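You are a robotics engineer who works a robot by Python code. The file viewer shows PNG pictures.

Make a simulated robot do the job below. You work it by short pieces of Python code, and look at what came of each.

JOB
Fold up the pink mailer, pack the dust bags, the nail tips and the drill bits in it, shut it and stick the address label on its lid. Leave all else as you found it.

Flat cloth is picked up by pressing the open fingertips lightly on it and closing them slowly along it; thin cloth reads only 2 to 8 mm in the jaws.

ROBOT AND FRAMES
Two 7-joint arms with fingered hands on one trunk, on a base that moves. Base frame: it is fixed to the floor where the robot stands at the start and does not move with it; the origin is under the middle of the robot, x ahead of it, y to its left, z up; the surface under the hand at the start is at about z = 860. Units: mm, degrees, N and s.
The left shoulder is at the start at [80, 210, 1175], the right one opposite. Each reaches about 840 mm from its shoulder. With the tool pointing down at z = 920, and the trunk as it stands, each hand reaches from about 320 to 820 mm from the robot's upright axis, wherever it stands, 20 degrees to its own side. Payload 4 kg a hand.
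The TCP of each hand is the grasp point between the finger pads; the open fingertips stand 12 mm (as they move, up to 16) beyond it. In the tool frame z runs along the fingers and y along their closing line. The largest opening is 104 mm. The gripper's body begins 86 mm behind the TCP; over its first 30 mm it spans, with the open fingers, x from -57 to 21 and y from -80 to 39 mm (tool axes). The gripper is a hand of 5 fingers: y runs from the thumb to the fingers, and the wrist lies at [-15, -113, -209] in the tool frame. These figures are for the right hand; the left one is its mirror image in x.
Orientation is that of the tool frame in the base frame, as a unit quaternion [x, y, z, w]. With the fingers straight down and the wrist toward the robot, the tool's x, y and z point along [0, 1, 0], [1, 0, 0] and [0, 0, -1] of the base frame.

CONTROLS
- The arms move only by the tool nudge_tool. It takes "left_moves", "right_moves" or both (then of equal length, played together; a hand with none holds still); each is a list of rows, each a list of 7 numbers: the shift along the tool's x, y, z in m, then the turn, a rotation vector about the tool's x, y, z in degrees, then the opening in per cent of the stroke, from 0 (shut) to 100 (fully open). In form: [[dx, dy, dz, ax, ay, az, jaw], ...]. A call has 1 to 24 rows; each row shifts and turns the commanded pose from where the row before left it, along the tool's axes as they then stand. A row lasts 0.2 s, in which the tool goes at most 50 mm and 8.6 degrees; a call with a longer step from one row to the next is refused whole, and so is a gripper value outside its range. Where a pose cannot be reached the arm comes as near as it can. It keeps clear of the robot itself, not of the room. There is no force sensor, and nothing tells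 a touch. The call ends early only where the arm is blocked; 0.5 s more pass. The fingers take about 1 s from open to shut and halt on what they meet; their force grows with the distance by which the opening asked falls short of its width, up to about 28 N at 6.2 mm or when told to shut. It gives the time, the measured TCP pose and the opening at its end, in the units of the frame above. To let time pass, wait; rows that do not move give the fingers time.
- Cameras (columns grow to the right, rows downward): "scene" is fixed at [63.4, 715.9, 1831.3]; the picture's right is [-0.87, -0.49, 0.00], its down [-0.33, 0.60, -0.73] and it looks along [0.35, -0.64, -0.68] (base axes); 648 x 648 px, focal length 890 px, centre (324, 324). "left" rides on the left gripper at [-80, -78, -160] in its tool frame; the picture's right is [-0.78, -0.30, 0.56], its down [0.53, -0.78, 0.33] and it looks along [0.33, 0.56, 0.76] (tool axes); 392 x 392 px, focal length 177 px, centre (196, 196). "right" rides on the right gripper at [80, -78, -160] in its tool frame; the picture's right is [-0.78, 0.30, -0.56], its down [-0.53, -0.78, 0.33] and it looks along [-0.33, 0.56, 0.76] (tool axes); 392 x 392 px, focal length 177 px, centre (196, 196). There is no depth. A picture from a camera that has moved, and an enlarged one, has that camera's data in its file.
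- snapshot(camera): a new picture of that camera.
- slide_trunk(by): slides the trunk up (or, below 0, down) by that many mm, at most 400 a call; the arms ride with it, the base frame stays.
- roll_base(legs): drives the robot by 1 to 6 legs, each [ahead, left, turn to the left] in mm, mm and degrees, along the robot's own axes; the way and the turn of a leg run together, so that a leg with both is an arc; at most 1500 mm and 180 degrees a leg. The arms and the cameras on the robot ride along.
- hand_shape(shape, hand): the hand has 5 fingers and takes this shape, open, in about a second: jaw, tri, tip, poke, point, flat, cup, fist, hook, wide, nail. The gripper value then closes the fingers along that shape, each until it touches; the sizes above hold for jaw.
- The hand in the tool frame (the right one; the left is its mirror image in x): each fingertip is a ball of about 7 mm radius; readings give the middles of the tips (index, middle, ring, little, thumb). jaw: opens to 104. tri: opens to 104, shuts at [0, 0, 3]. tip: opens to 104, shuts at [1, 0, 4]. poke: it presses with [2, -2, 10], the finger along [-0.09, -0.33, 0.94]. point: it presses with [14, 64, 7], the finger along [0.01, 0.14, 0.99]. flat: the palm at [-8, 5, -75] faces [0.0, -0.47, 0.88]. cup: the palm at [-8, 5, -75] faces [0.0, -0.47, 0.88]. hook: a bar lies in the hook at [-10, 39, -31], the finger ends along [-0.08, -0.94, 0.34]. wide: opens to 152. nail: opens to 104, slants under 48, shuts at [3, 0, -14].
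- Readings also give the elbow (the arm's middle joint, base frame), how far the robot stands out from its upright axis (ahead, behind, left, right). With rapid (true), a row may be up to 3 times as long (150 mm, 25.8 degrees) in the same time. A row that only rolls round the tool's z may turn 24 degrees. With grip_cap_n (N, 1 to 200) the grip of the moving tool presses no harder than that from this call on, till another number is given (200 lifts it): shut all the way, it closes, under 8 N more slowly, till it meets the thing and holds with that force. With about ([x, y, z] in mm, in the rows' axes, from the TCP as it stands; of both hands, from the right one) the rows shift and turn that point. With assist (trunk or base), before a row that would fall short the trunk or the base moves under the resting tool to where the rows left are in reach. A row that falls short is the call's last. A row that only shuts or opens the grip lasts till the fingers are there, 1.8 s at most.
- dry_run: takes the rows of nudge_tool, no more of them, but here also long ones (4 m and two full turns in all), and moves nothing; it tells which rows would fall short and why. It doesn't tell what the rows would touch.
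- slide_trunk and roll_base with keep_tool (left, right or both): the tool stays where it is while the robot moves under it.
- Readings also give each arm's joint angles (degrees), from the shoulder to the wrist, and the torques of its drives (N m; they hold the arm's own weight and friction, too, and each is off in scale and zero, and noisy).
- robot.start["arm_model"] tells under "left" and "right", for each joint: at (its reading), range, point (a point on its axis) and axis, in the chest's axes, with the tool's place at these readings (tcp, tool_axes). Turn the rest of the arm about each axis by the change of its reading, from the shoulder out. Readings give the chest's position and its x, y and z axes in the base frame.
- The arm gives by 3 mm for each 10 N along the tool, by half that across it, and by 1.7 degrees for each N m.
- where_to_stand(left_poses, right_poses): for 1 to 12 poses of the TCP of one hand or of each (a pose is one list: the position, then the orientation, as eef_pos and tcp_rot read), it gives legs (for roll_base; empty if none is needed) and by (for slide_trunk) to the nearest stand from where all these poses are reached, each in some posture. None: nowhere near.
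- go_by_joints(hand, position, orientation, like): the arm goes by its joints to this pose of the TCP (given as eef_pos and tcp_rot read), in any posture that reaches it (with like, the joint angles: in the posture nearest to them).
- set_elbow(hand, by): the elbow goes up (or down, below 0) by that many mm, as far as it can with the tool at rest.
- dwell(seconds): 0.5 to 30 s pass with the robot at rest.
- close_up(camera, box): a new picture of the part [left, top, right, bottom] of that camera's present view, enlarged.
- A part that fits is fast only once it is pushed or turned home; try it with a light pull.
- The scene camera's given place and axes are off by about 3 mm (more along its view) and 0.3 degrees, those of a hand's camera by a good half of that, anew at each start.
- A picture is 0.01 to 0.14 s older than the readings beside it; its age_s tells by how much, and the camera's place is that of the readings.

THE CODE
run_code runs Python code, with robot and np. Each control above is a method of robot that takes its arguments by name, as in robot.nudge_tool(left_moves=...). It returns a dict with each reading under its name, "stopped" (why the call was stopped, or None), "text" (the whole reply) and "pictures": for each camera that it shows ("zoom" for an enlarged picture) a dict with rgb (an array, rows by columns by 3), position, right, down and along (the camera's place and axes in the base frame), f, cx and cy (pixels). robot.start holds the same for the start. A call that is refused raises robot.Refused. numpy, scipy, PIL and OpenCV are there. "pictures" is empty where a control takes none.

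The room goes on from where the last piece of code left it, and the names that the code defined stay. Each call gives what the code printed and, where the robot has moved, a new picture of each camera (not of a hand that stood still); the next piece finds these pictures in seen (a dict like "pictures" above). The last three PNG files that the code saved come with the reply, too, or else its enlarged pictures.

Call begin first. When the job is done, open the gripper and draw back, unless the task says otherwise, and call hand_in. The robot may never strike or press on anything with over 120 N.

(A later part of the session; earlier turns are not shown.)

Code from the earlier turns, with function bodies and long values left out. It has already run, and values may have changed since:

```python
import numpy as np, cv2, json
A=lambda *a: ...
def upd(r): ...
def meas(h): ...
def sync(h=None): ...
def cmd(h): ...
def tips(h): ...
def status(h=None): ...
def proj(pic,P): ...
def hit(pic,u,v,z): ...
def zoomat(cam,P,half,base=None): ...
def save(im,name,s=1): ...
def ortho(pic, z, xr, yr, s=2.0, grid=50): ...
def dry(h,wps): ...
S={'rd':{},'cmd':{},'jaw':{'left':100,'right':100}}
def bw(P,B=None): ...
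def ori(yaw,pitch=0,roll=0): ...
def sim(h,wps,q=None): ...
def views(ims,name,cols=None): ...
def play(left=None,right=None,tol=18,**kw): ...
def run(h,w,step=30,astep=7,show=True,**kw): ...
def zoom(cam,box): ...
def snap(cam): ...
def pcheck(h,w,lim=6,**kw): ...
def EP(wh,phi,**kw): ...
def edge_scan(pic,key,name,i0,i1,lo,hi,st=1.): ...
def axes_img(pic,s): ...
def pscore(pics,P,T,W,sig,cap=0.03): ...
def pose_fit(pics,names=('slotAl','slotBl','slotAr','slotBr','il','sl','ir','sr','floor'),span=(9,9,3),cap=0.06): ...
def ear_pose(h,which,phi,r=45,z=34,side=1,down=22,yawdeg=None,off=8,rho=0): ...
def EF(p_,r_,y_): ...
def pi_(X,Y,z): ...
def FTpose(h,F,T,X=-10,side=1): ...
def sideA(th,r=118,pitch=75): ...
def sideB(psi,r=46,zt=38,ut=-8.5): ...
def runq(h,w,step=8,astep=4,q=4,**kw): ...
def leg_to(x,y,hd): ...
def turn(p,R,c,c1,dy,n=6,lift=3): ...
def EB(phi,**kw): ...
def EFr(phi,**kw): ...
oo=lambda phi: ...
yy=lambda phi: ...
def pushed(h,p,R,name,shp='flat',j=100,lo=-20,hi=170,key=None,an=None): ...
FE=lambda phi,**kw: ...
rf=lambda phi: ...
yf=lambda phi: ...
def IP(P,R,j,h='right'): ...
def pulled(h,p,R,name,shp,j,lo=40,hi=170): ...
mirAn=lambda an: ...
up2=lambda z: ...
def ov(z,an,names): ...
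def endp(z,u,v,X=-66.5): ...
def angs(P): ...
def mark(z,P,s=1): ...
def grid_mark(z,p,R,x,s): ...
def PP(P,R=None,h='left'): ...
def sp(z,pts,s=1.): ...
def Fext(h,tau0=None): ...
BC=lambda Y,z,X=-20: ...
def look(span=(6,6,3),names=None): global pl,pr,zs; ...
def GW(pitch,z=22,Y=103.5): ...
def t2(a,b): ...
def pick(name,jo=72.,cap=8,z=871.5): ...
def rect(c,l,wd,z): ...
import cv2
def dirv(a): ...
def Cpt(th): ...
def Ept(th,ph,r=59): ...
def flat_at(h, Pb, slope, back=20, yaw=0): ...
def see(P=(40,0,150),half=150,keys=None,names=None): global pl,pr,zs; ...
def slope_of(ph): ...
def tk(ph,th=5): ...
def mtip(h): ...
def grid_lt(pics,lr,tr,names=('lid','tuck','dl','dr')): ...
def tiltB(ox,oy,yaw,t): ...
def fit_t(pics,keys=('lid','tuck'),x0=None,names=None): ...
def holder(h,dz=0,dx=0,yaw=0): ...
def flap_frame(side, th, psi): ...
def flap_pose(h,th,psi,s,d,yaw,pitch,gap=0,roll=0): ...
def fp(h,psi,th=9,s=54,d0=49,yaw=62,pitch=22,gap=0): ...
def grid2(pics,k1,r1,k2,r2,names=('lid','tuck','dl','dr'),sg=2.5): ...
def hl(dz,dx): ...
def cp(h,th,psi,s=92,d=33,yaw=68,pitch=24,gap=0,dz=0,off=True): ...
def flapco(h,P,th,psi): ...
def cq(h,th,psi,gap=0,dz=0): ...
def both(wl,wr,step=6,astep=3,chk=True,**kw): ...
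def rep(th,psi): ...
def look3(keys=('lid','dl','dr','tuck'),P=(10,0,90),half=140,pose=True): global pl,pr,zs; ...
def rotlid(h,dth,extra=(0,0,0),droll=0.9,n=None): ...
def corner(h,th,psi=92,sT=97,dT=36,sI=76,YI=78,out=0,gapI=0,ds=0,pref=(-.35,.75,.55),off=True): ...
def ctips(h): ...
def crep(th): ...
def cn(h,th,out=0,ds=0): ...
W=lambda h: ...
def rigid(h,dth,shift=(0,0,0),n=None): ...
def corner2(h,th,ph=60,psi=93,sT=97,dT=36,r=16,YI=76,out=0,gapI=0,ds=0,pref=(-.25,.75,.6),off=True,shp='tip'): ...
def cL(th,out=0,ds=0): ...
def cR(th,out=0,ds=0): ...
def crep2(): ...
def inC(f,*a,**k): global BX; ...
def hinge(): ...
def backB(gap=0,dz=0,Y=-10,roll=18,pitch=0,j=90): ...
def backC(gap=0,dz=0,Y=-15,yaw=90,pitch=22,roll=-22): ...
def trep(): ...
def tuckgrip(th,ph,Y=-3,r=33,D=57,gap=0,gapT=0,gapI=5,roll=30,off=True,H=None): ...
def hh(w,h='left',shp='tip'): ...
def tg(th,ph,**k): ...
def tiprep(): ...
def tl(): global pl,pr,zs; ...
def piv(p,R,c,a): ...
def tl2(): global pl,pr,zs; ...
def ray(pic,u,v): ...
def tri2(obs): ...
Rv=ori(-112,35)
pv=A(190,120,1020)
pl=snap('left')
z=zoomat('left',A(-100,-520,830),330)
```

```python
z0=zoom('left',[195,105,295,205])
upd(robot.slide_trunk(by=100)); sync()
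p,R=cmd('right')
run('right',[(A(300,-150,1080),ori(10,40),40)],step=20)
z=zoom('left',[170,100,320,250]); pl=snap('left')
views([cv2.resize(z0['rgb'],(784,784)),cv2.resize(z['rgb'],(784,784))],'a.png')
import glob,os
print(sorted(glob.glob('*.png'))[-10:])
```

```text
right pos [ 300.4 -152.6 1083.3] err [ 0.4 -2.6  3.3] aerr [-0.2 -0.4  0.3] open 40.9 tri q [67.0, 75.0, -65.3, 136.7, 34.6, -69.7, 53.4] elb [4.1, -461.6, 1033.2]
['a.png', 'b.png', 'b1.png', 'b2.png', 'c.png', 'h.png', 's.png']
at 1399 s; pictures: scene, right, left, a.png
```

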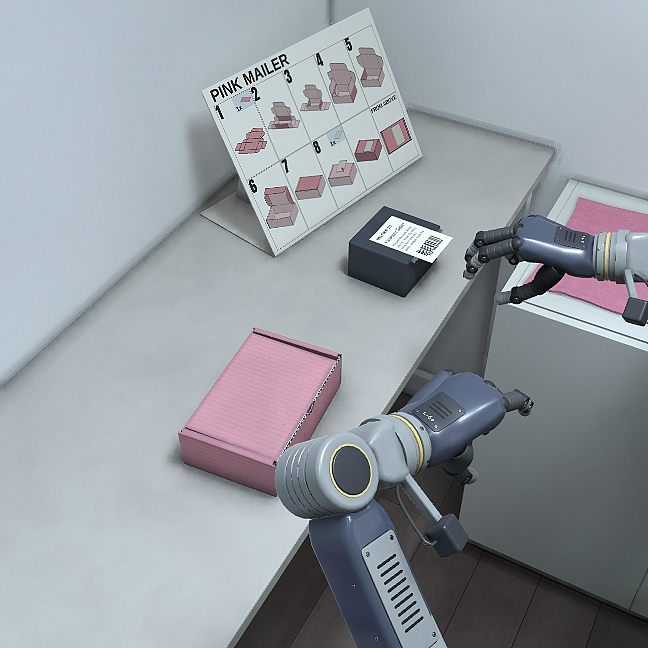

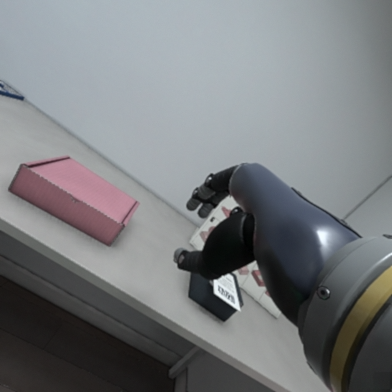

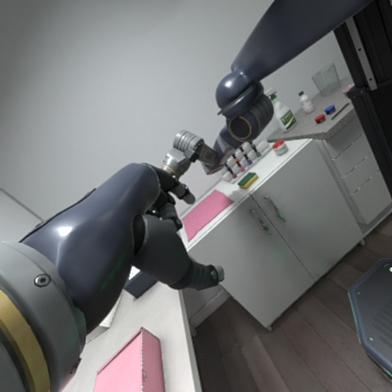

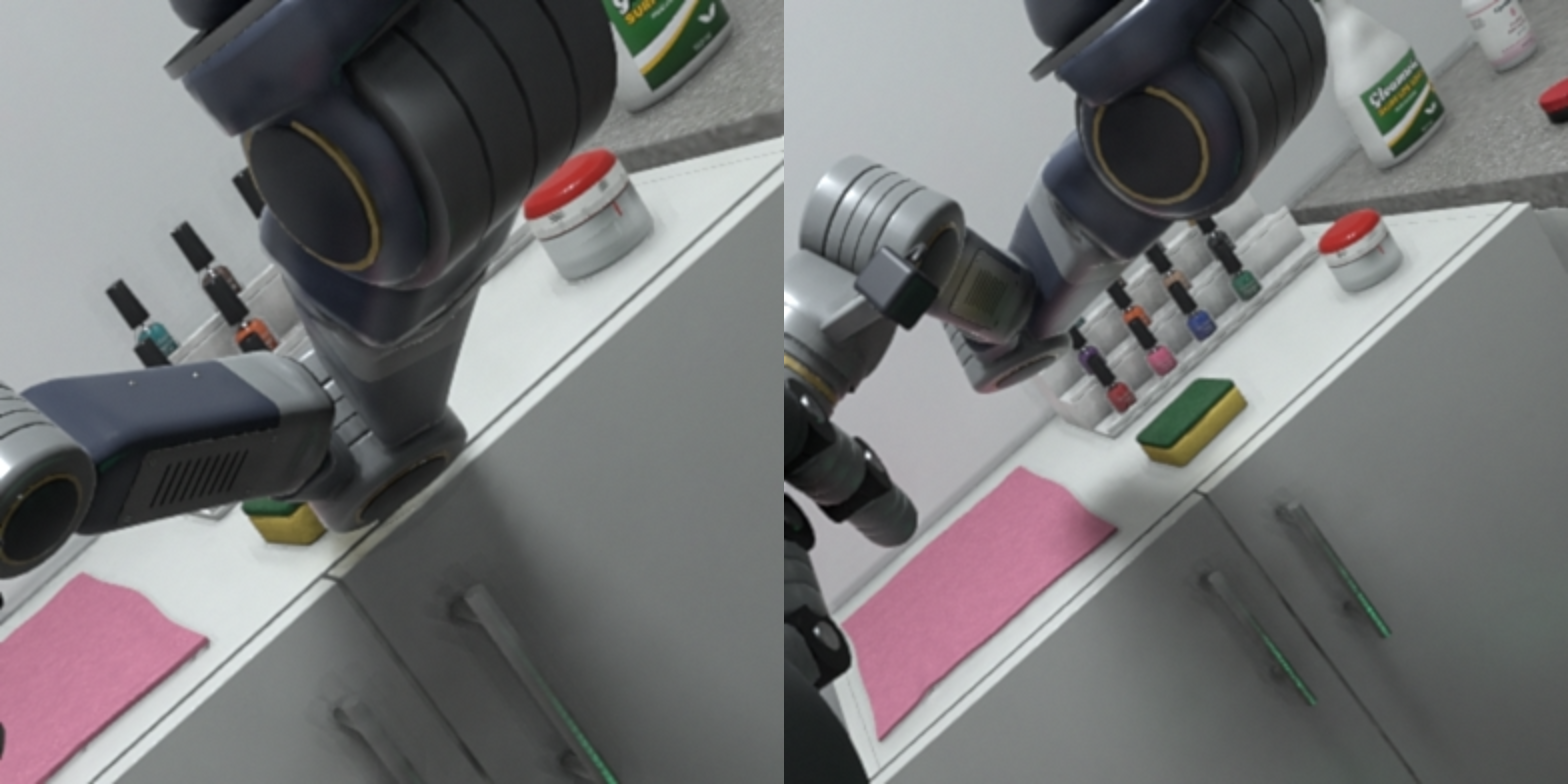

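```python
run('left',[(A(270,260,1090),ori(-45,30),70)],step=25)
leg=leg_to(-170,108,0.5); print(leg)
upd(robot.roll_base(legs=[leg])); sync(); print(S['rd']['robot x, y, heading'],S['rd']['stopped'])
upd(robot.slide_trunk(by=-90)); sync(); status()
YP=-14
w=[(A(330,-180,980),ori(-5,50)),(A(365,-280,955),ori(YP,72)),(A(390,-351,936),ori(YP,88)),(A(453,-367,936),ori(YP,88))]
print(dry('right',w)[:120]); print(sim('right',w))
print(dry('right',w+[(A(400,-340,990),ori(YP,80)),(A(430,-150,1000),ori(YP+4,75)),(A(490,10,960),ori(YP+8,70))])[:120])
```

```text
left pos [ 269.9  259.9 1089.9] err [-0.1 -0.1 -0.1] aerr [-0.1 -0.   0.1] open 72.0 tip q [77.2, 68.5, -47.7, 109.7, 104.1, -72.4, -18.8] elb [-54.2, 501.3, 998.5]
[7.61370537896748, 91.11378320760413, -0.19999999999999996]
[-168.8, 106.9, 0.4] None
left pos [ 276.6  349.3 1000.6] err [0. 0. 0.] aerr [0. 0. 0.] open 72.0 tip q [77.2, 68.6, -47.8, 109.7, 104.2, -72.3, -18.9] elb [-48.9, 592.6, 908.4]
right pos [305.8 -63.1 993.3] err [0. 0. 0.] aerr [0. 0. 0.] open 40.9 tri q [67.3, 74.3, -65.9, 136.7, 34.1, -69.3, 53.4] elb [7.3, -370.4, 943.2]
every row is in reach
right fingertips at the last pose, as now bent (base frame): [[460.0, -360.0, 963.0], [456.0, -377
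sim right [ 56.  28. -31.  75.  -6.  27.  25.] worst 0.4 elbow [ -24. -211.  759.] wrist [ 243. -330.  830.]
[ 55.6  28.5 -30.7  75.1  -5.9  27.1  24.6]
every row is in reach
right fingertips at the last pose, as now bent (base frame): [[505.0, 17.0, 984.0], [503.0, -1.0,
at 1405 s; pictures: scene, right, left
```

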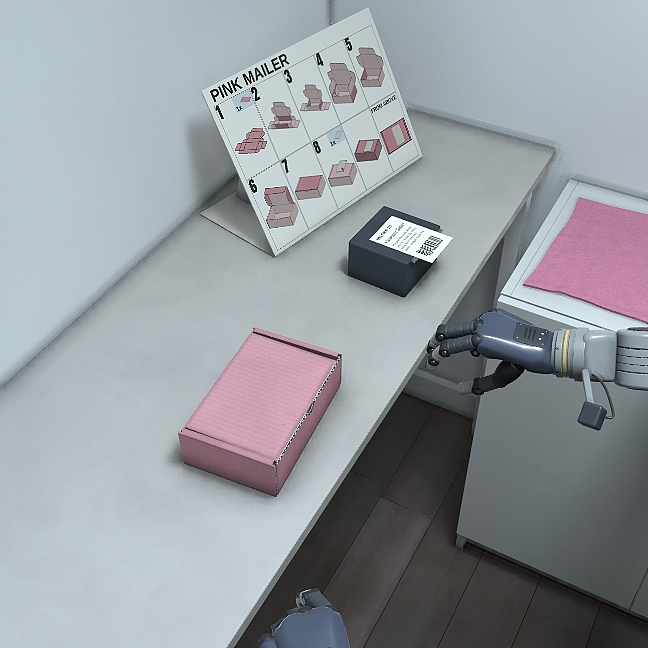

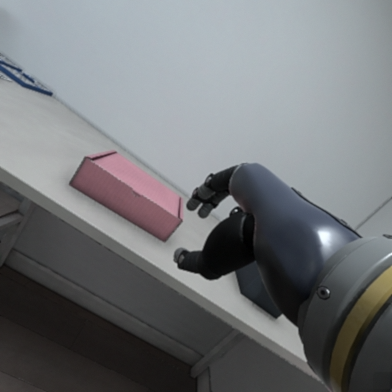

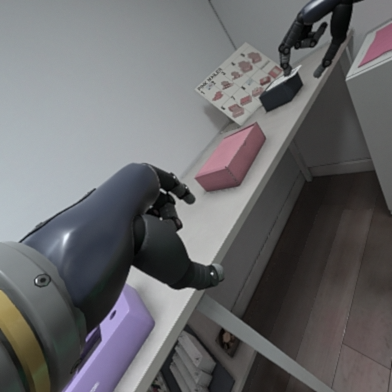

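```python
run('right',[w[0]+(40,)],step=15,astep=5)
run('right',[w[1]+(40,)],step=15,astep=5)
assert S['rd']['right_elbow'][1]>-380
run('right',[w[2]+(40,)],step=12,astep=4)
print(tips('right'))
z1=zoomat('scene',A(450,-360,930),90); z2=zoomat('right',A(450,-360,935),75); z3=zoomat('left',A(460,-360,935),90)
save(z1['rgb'],'a.png',1.3); views([cv2.resize(z2['rgb'],(784,784)),cv2.resize(z3['rgb'],(784,784))],'b.png')
```

```text
right pos [ 329.7 -182.3  979.2] err [-0.3 -2.3 -0.8] aerr [-0.1  0.1 -0.1] open 40.9 tri q [86.4, 58.0, -76.2, 133.9, 14.1, -54.2, 47.8] elb [-88.8, -349.6, 869.4]
right pos [ 365.4 -280.   954.8] err [ 0.4  0.  -0.2] aerr [-0.  -0.  -0.2] open 40.9 tri q [97.7, 25.9, -79.2, 115.3, -18.7, -11.7, 44.0] elb [-122.1, -226.3, 763.0]
right pos [ 389.5 -351.7  935.5] err [-0.5 -0.7 -0.5] aerr [-0.2  0.   0. ] open 40.9 tri q [75.1, 19.3, -45.7, 89.7, -12.7, 25.2, 32.2] elb [-77.9, -186.6, 743.5]
[[ 396.6 -344.1  963.5]
 [ 392.3 -361.2  964.2]
 [ 329.1 -362.4  930.4]
 [ 320.1 -371.3  930. ]
 [ 391.6 -352.   905.9]]
at 1411 s; pictures: scene, right, a.png, b.png
```

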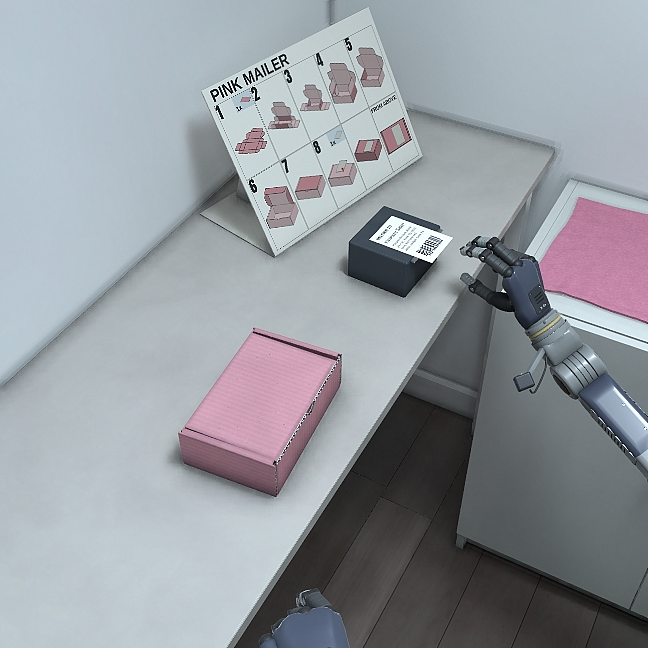

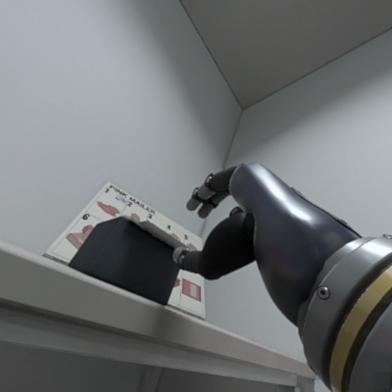

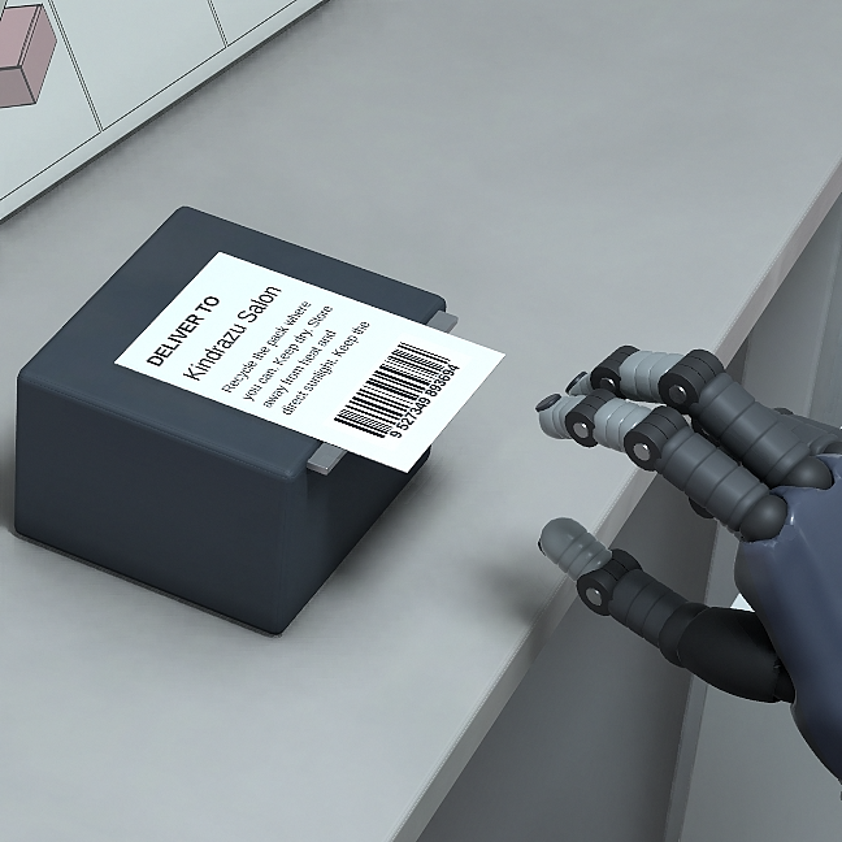

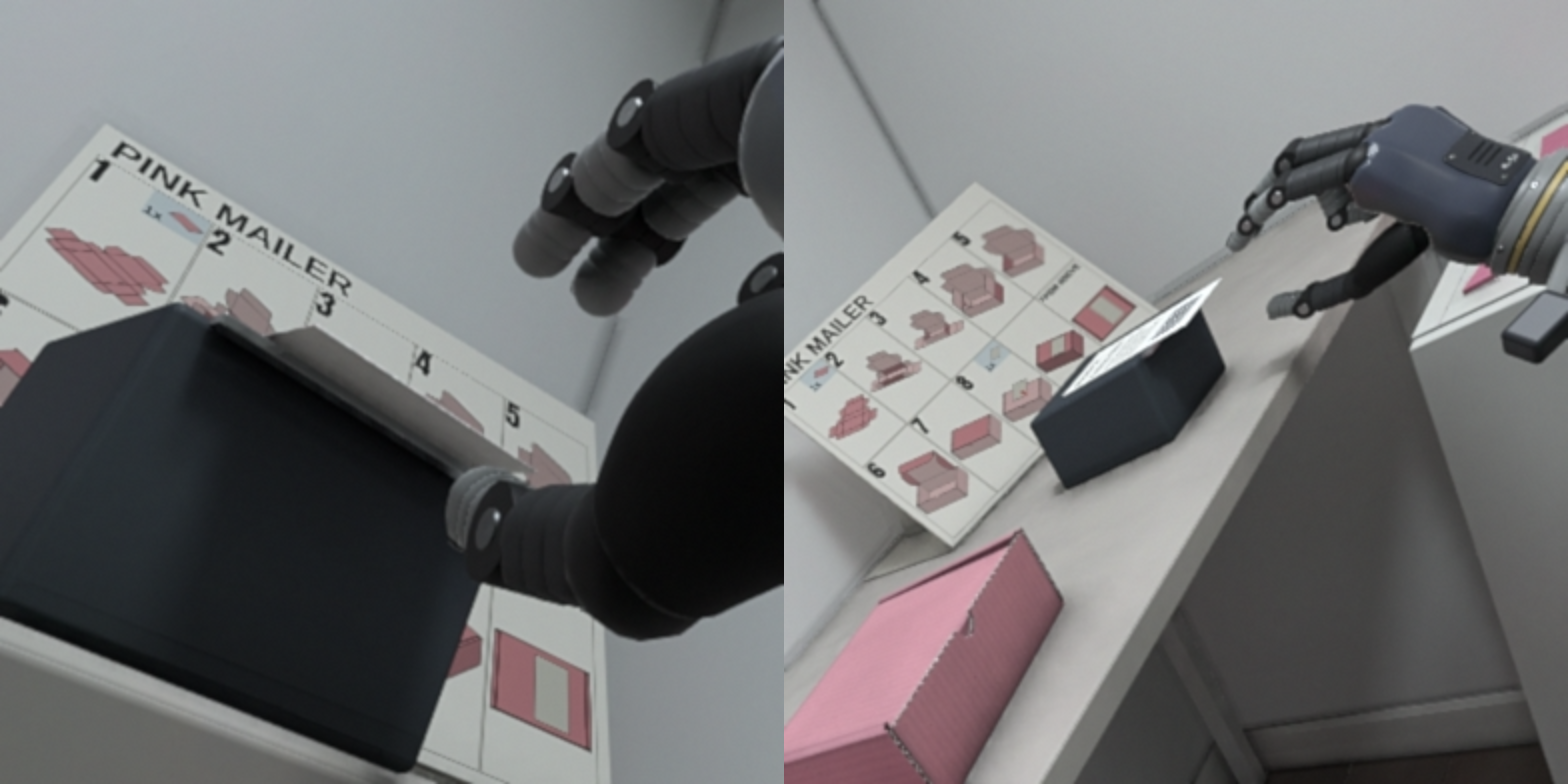

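```python
k=1.3
FLc=tri2([(z1,407/k,472/k),(z2,313/2,326/2)]); FRc=tri2([(z1,505/k,354/k),(z2,531/2,469/2)])
print(FLc,FRc)
print('bar',tri2([(z1,328/k,471/k),(z2,228/2,320/2)]))
zl_=(FLc[0][2]+FRc[0][2])/2
LB=[hit(z1,u/k,v/k,zl_) for u,v in [(114,361),(221,252),(505,354),(407,472)]]; print(np.round(LB,1))
for nm_,t in zip('imrlt',tips('right')): print(nm_,np.round(A(proj(z1,t))*k),np.round(A(proj(z2,t))*2))
```

```text
(array([ 442.7, -327.7,  934.7]), [0.3, 0.3]) (array([ 439.3, -402.9,  935.5]), [0.7, 0.7])
bar (array([ 467.2, -318.2,  932.6]), [0.3, 0.3])
[[ 557.2 -334.   935.1]
 [ 552.5 -410.   935.1]
 [ 439.1 -404.2  935.1]
 [ 442.5 -327.6  935.1]]
i [560. 421.] [540. 238.]
m [592. 395.] [602. 276.]
r [758. 529.] [831. 407.]
l [792. 524.] [907. 435.]
t [565. 544.] [485. 502.]
at 1411 s; pictures: none, as the robot has not moved
```

```python
Rg=ori(YP,90); Tg=A(452.8,-366,935.3); pg=Tg-Rg@A(0,-.3,3.5)
run('right',[(pg-Rg@A(0,0,30),Rg,24),(pg,Rg,24)],step=8,astep=3)
print(tips('right'))
z1=zoomat('scene',A(450,-360,935),60); z2=zoomat('right',A(450,-366,935),55)
views([cv2.resize(z1['rgb'],(784,784)),cv2.resize(z2['rgb'],(784,784))],'b.png')
```

```text
right pos [ 451.  -365.6  933.1] err [ 1.6 -0.4 -2.5] aerr [0.  0.2 0.1] open 23.9 tri q [57.7, 28.4, -34.1, 74.5, -1.0, 30.1, 20.7] elb [-29.6, -215.6, 761.7]
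[[ 457.  -357.6  953.1]
 [ 453.2 -374.8  952.8]
 [ 390.8 -376.4  926.2]
 [ 381.8 -385.3  925.6]
 [ 453.9 -366.1  913.8]]
at 1413 s; pictures: scene, right, b.png
```

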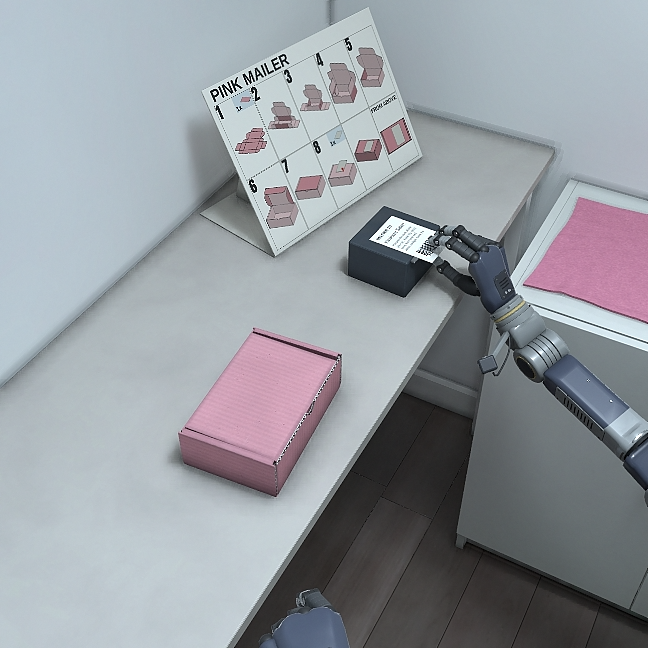

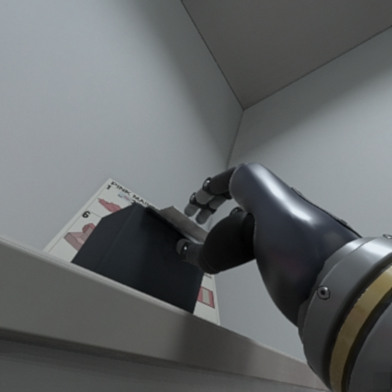

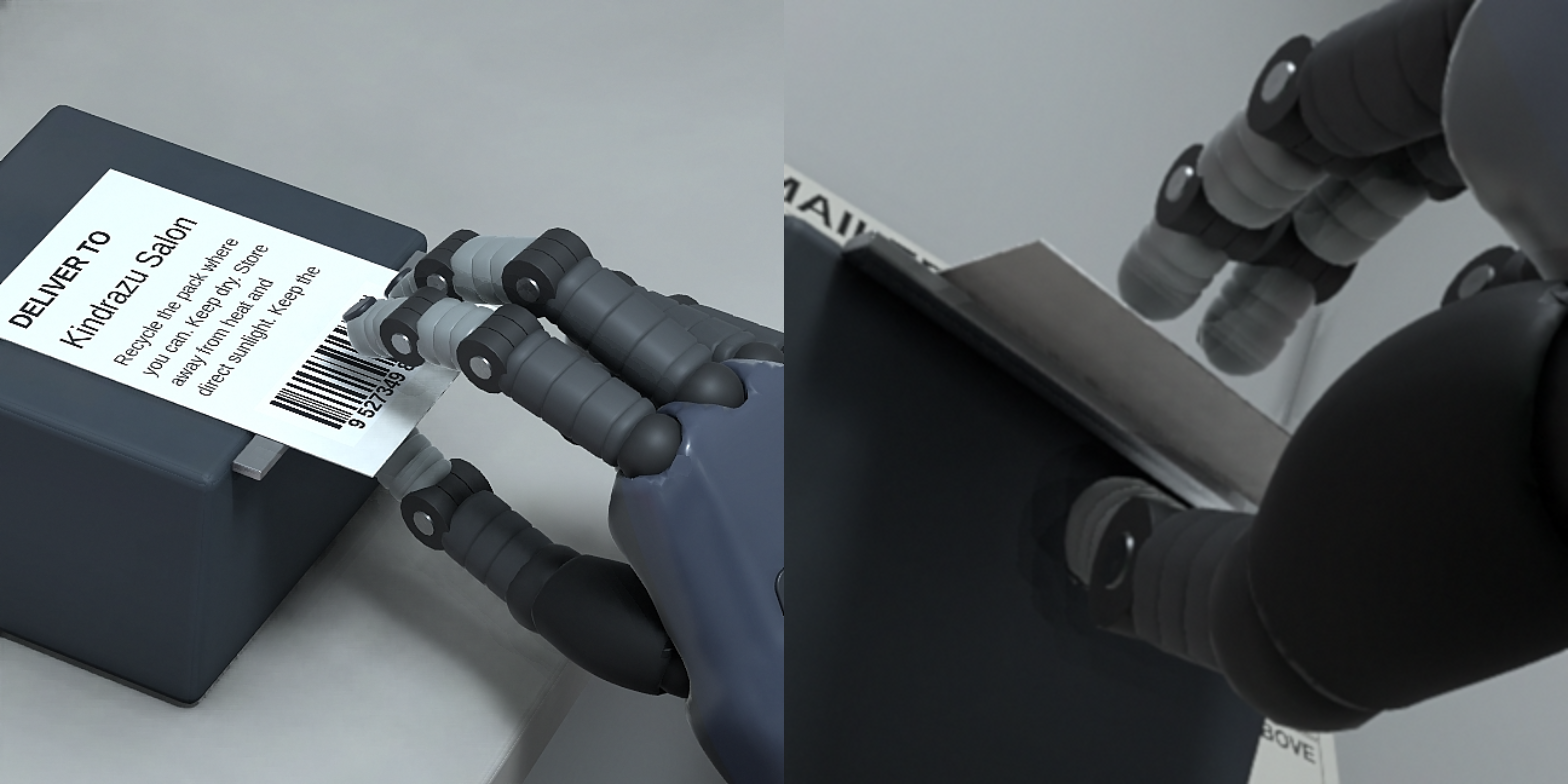

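```python
p,R=cmd('right')
run('right',[(p+A(-1.5,0,2.4),R,24)],step=3)
p,R=cmd('right')
play(right=[(p,R,16),(p,R,10),(p,R,5),(p,R,0),(p,R,0),(p,R,0)],grip_cap_n=10); status('right')
print(tips('right'))
z1=zoomat('scene',A(480,-360,935),80); z2=zoomat('right',A(450,-366,935),55)
views([cv2.resize(z1['rgb'],(784,784)),cv2.resize(z2['rgb'],(784,784))],'b.png')
```

```text
right pos [ 448.4 -365.5  936.1] err [ 0.5 -0.3 -1.9] aerr [0.1 0.2 0. ] open 23.9 tri q [58.3, 28.2, -34.4, 75.4, -1.3, 29.6, 21.1] elb [-29.1, -215.5, 758.9]
right pos [ 448.4 -365.5  936.2] err [ 0.5 -0.3 -1.8] aerr [-0.   0.2  0.2] open 0.8 tri q [58.2, 28.2, -34.4, 75.3, -1.3, 29.6, 21.1] elb [-29.1, -215.5, 758.9]
[[ 453.1 -359.1  942. ]
 [ 448.5 -375.   941.9]
 [ 383.6 -376.1  929.8]
 [ 374.7 -385.2  927.8]
 [ 450.8 -365.6  931.5]]
at 1416 s; pictures: scene, right, b.png
```

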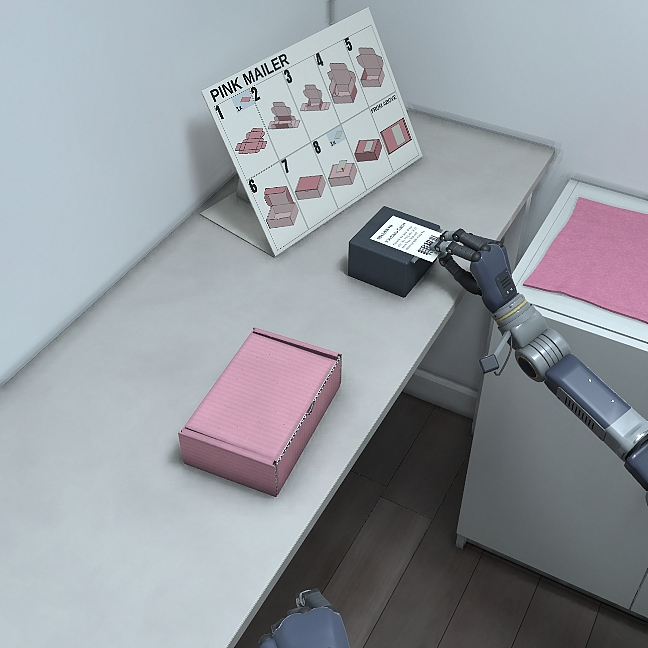

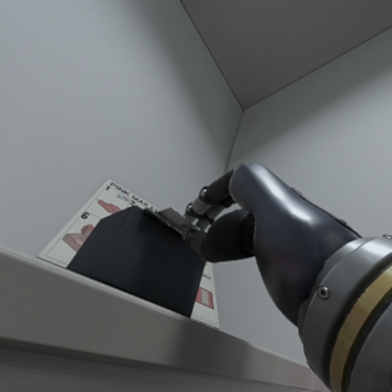

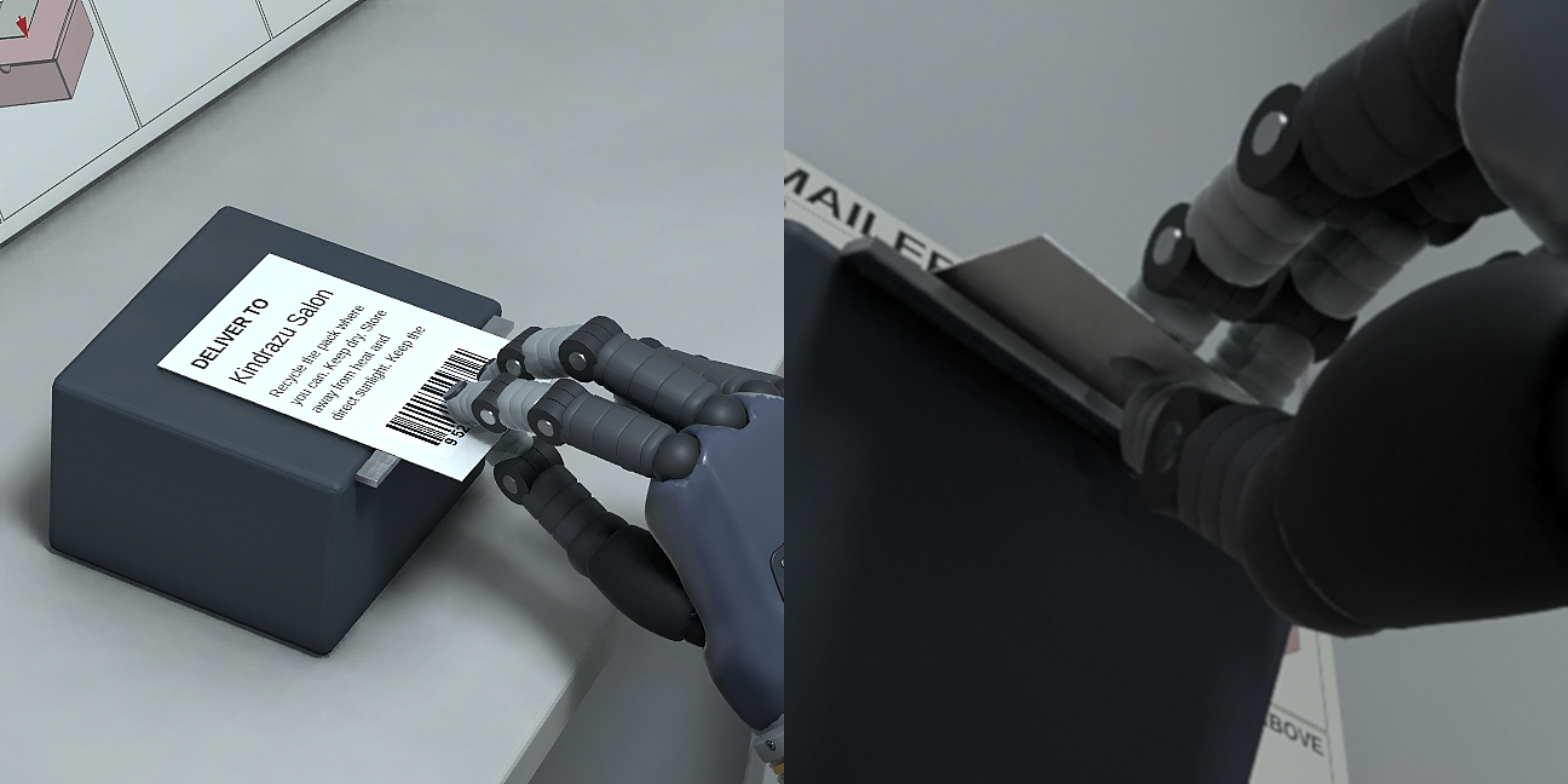

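```python
p,R=cmd('right')
run('right',[(p+A(-1,0,3),R,0),(p+A(-4,0,7),R,0)],step=1.5)
print(tips('right'))
z1=zoomat('scene',A(480,-360,935),80); z2=zoomat('right',A(470,-366,940),70); z3=zoomat('left',A(480,-360,935),90)
views([cv2.resize(z1['rgb'],(648,648)),cv2.resize(z2['rgb'],(648,648)),cv2.resize(z3['rgb'],(648,648))],'b.png')
```

```text
right pos [ 443.6 -365.6  944.6] err [-0.3 -0.4 -0.4] aerr [-0.   0.2  0.2] open 0.1 tri q [59.4, 28.1, -35.0, 77.4, -1.9, 27.9, 22.2] elb [-33.8, -216.3, 759.8]
[[ 449.  -357.8  949.6]
 [ 445.  -375.3  949.6]
 [ 374.2 -373.6  940.9]
 [ 365.3 -384.6  939.4]
 [ 445.8 -367.1  939.1]]
at 1418 s; pictures: scene, right, b.png
```

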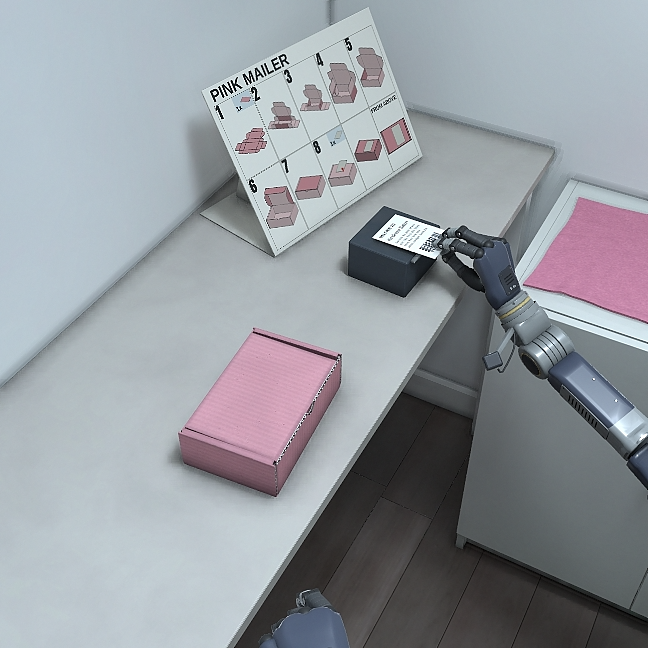

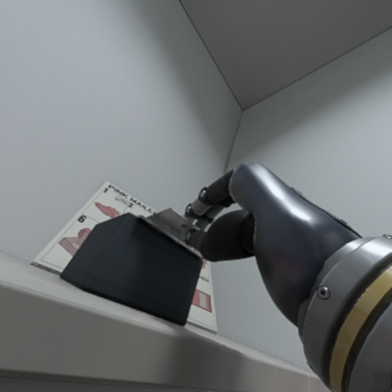

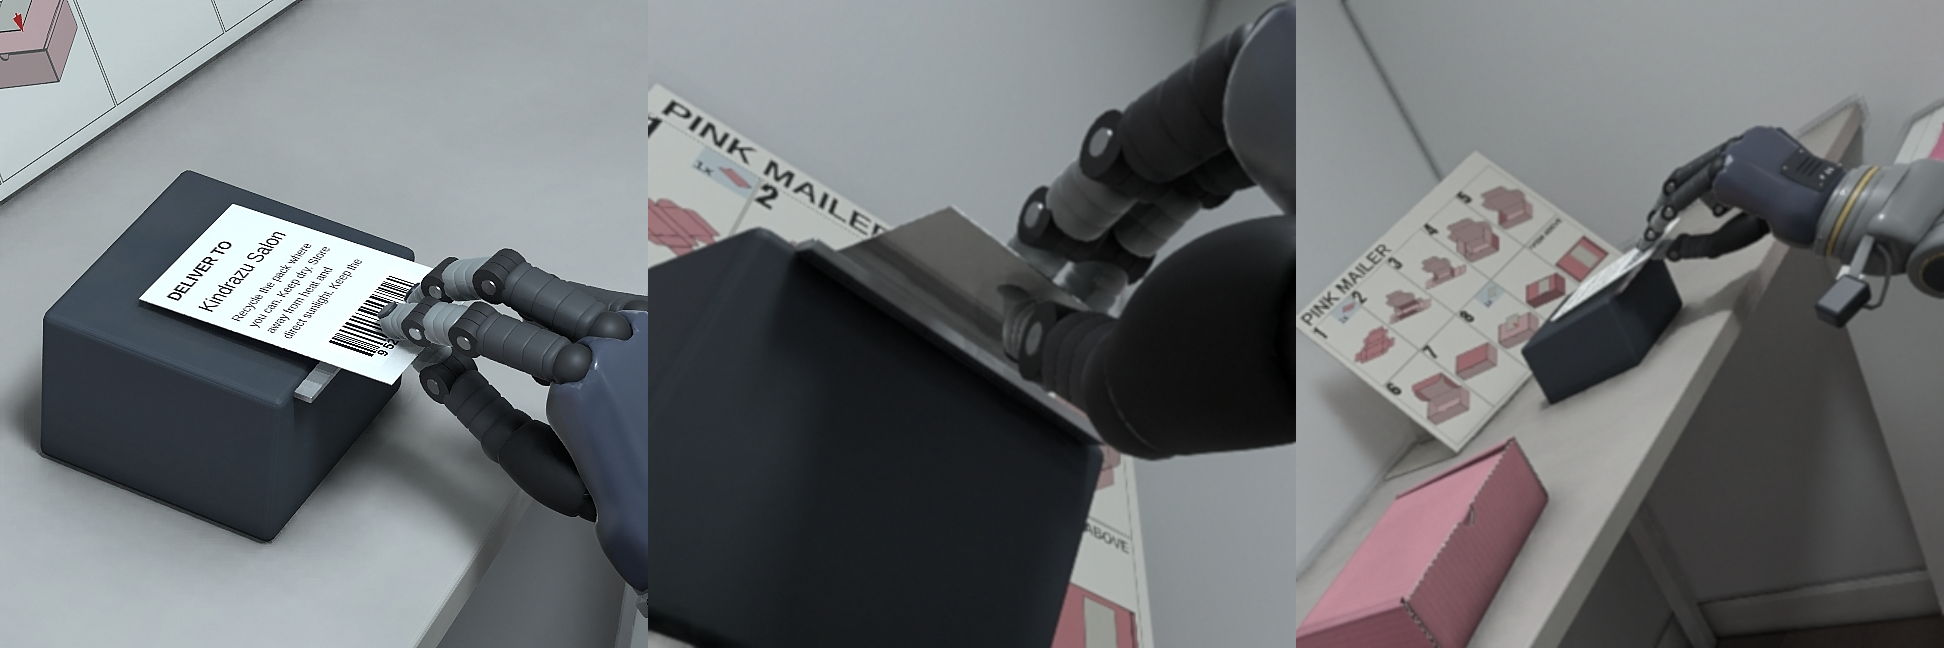

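```python
p,R=cmd('right')
run('right',[(p+A(-6,0,35),R,0)],step=3)
print(tips('right'))
z1=zoomat('scene',A(480,-360,955),90); z2=zoomat('right',A(470,-366,965),90); z3=zoomat('left',A(480,-360,955),100)
views([cv2.resize(z1['rgb'],(648,648)),cv2.resize(z2['rgb'],(648,648)),cv2.resize(z3['rgb'],(648,648))],'b.png')
```

```text
right pos [ 438.4 -366.3  978.2] err [ 0.5 -1.1 -1.8] aerr [0.  0.1 0.2] open 0.1 tri q [61.0, 29.8, -36.0, 82.5, -2.6, 21.9, 24.6] elb [-30.9, -226.1, 761.1]
[[ 443.8 -358.5  983.2]
 [ 440.3 -375.9  984.3]
 [ 369.1 -374.4  974.4]
 [ 360.1 -385.4  972.9]
 [ 440.6 -366.8  973.3]]
at 1421 s; pictures: scene, right, b.png
```

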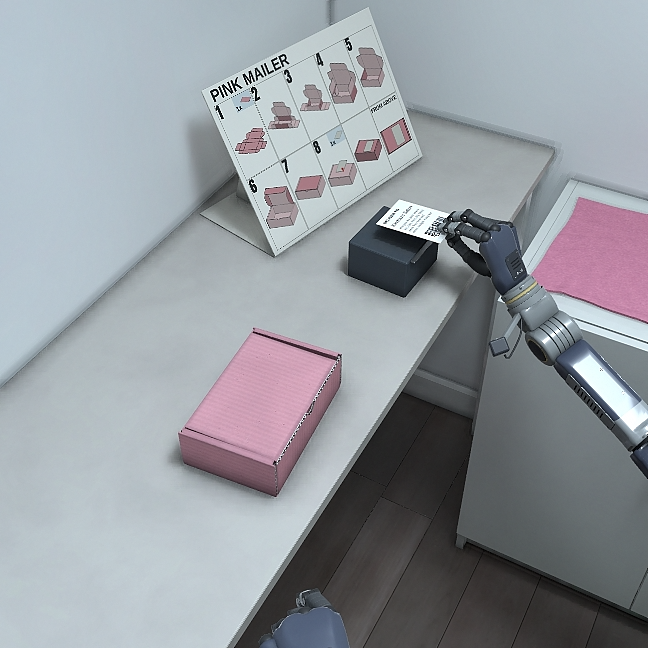

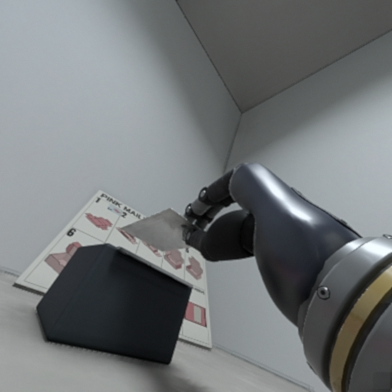

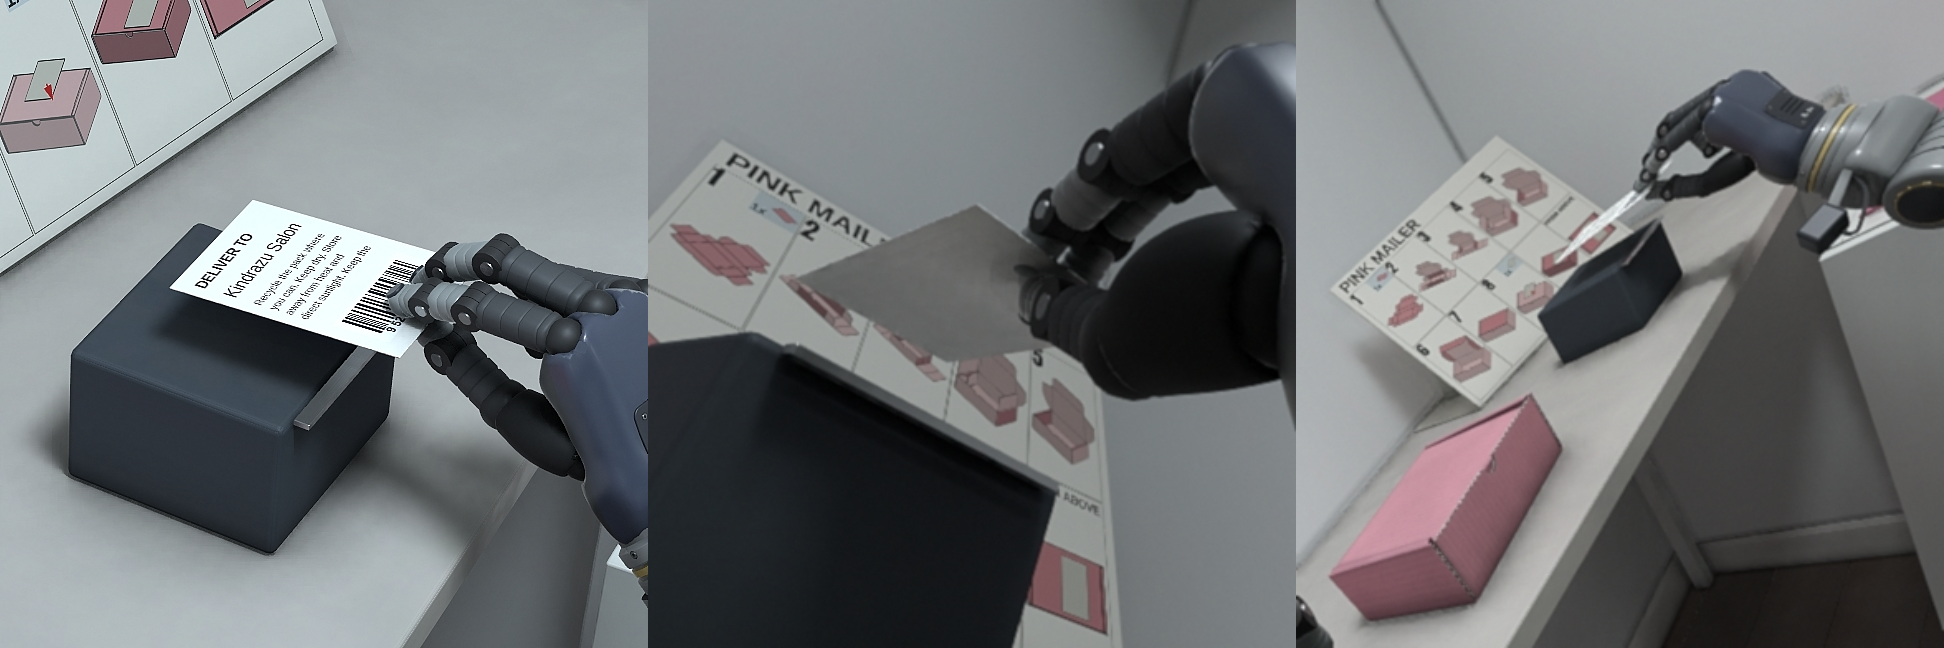

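```python
from scipy.optimize import least_squares
from scipy.spatial.transform import Rotation as Rot
LL,LW=114.6,76.5
LC={'BL':A(LL/2,LW/2,0),'BR':A(LL/2,-LW/2,0),'FR':A(-LL/2,-LW/2,0),'FL':A(-LL/2,LW/2,0)}
def fit_label(obs,c0,e0=(0,0,0)):
    def f(x):
        R=Rot.from_euler('ZYX',x[3:],degrees=True).as_matrix(); out=[]
        for pic,n,u,v in obs:
            P=x[:3]+R@LC[n]; d=ray(pic,u,v); out+=list(np.cross(P-A(pic['position']),d))
        return out
    r=least_squares(f,np.r_[c0,e0]); print('label',np.round(r.x,1),'rms',round(float(np.sqrt(np.mean(r.fun**2))),2))
    return r.x[:3],Rot.from_euler('ZYX',r.x[3:],degrees=True).as_matrix()
kk=392/648
obs=[(z1,'BL',170,289),(z1,'BR',253,200),(z1,'FL',401,357),(z2,'BL',154*kk,275*kk),(z2,'BR',300*kk,360*kk),(z2,'FL',328*kk,205*kk)]
cLb,RLb=fit_label(obs,A(490,-366,970))
p,R=meas('right'); cT=R.T@(cLb-p); RT=R.T@RLb
print('grip point in label frame',RLb.T@(tips('right')[4]-cLb),RLb.T@(tips('right')[0]-cLb),RLb.T@(tips('right')[1]-cLb))
```

```text
label [ 486.6 -368.6  975.4   -3.7    3.8   -1.1] rms 0.68
grip point in label frame [-45.8  -1.1  -5.2] [-43.8   7.3   5. ] [-46.3 -10.4   5.6]
at 1421 s; pictures: none, as the robot has not moved
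```

```python
zs=zoomat('scene',bw([0,0,60]),125)
p,R=cmd('right')
run('right',[(p+A(-15,20,22),R,0),(A(420,-200,1005),ori(YP+5,88),0)],step=12,astep=2)
im=ortho(zs,925.5,(440,630),(-100,170),s=4,grid=50)
save(im,'a.png'); save(zs['rgb'],'b.png',1.5)
```

```text
right pos [ 419.9 -200.3 1001.9] err [-0.1 -0.3 -3.1] aerr [ 0.  -0.1 -0.1] open 0.1 tri q [34.7, 14.6, -21.8, 105.1, -0.5, 6.7, 7.3] elb [-45.9, -137.8, 737.4]
at 1424 s; pictures: scene, right, a.png, b.png
```

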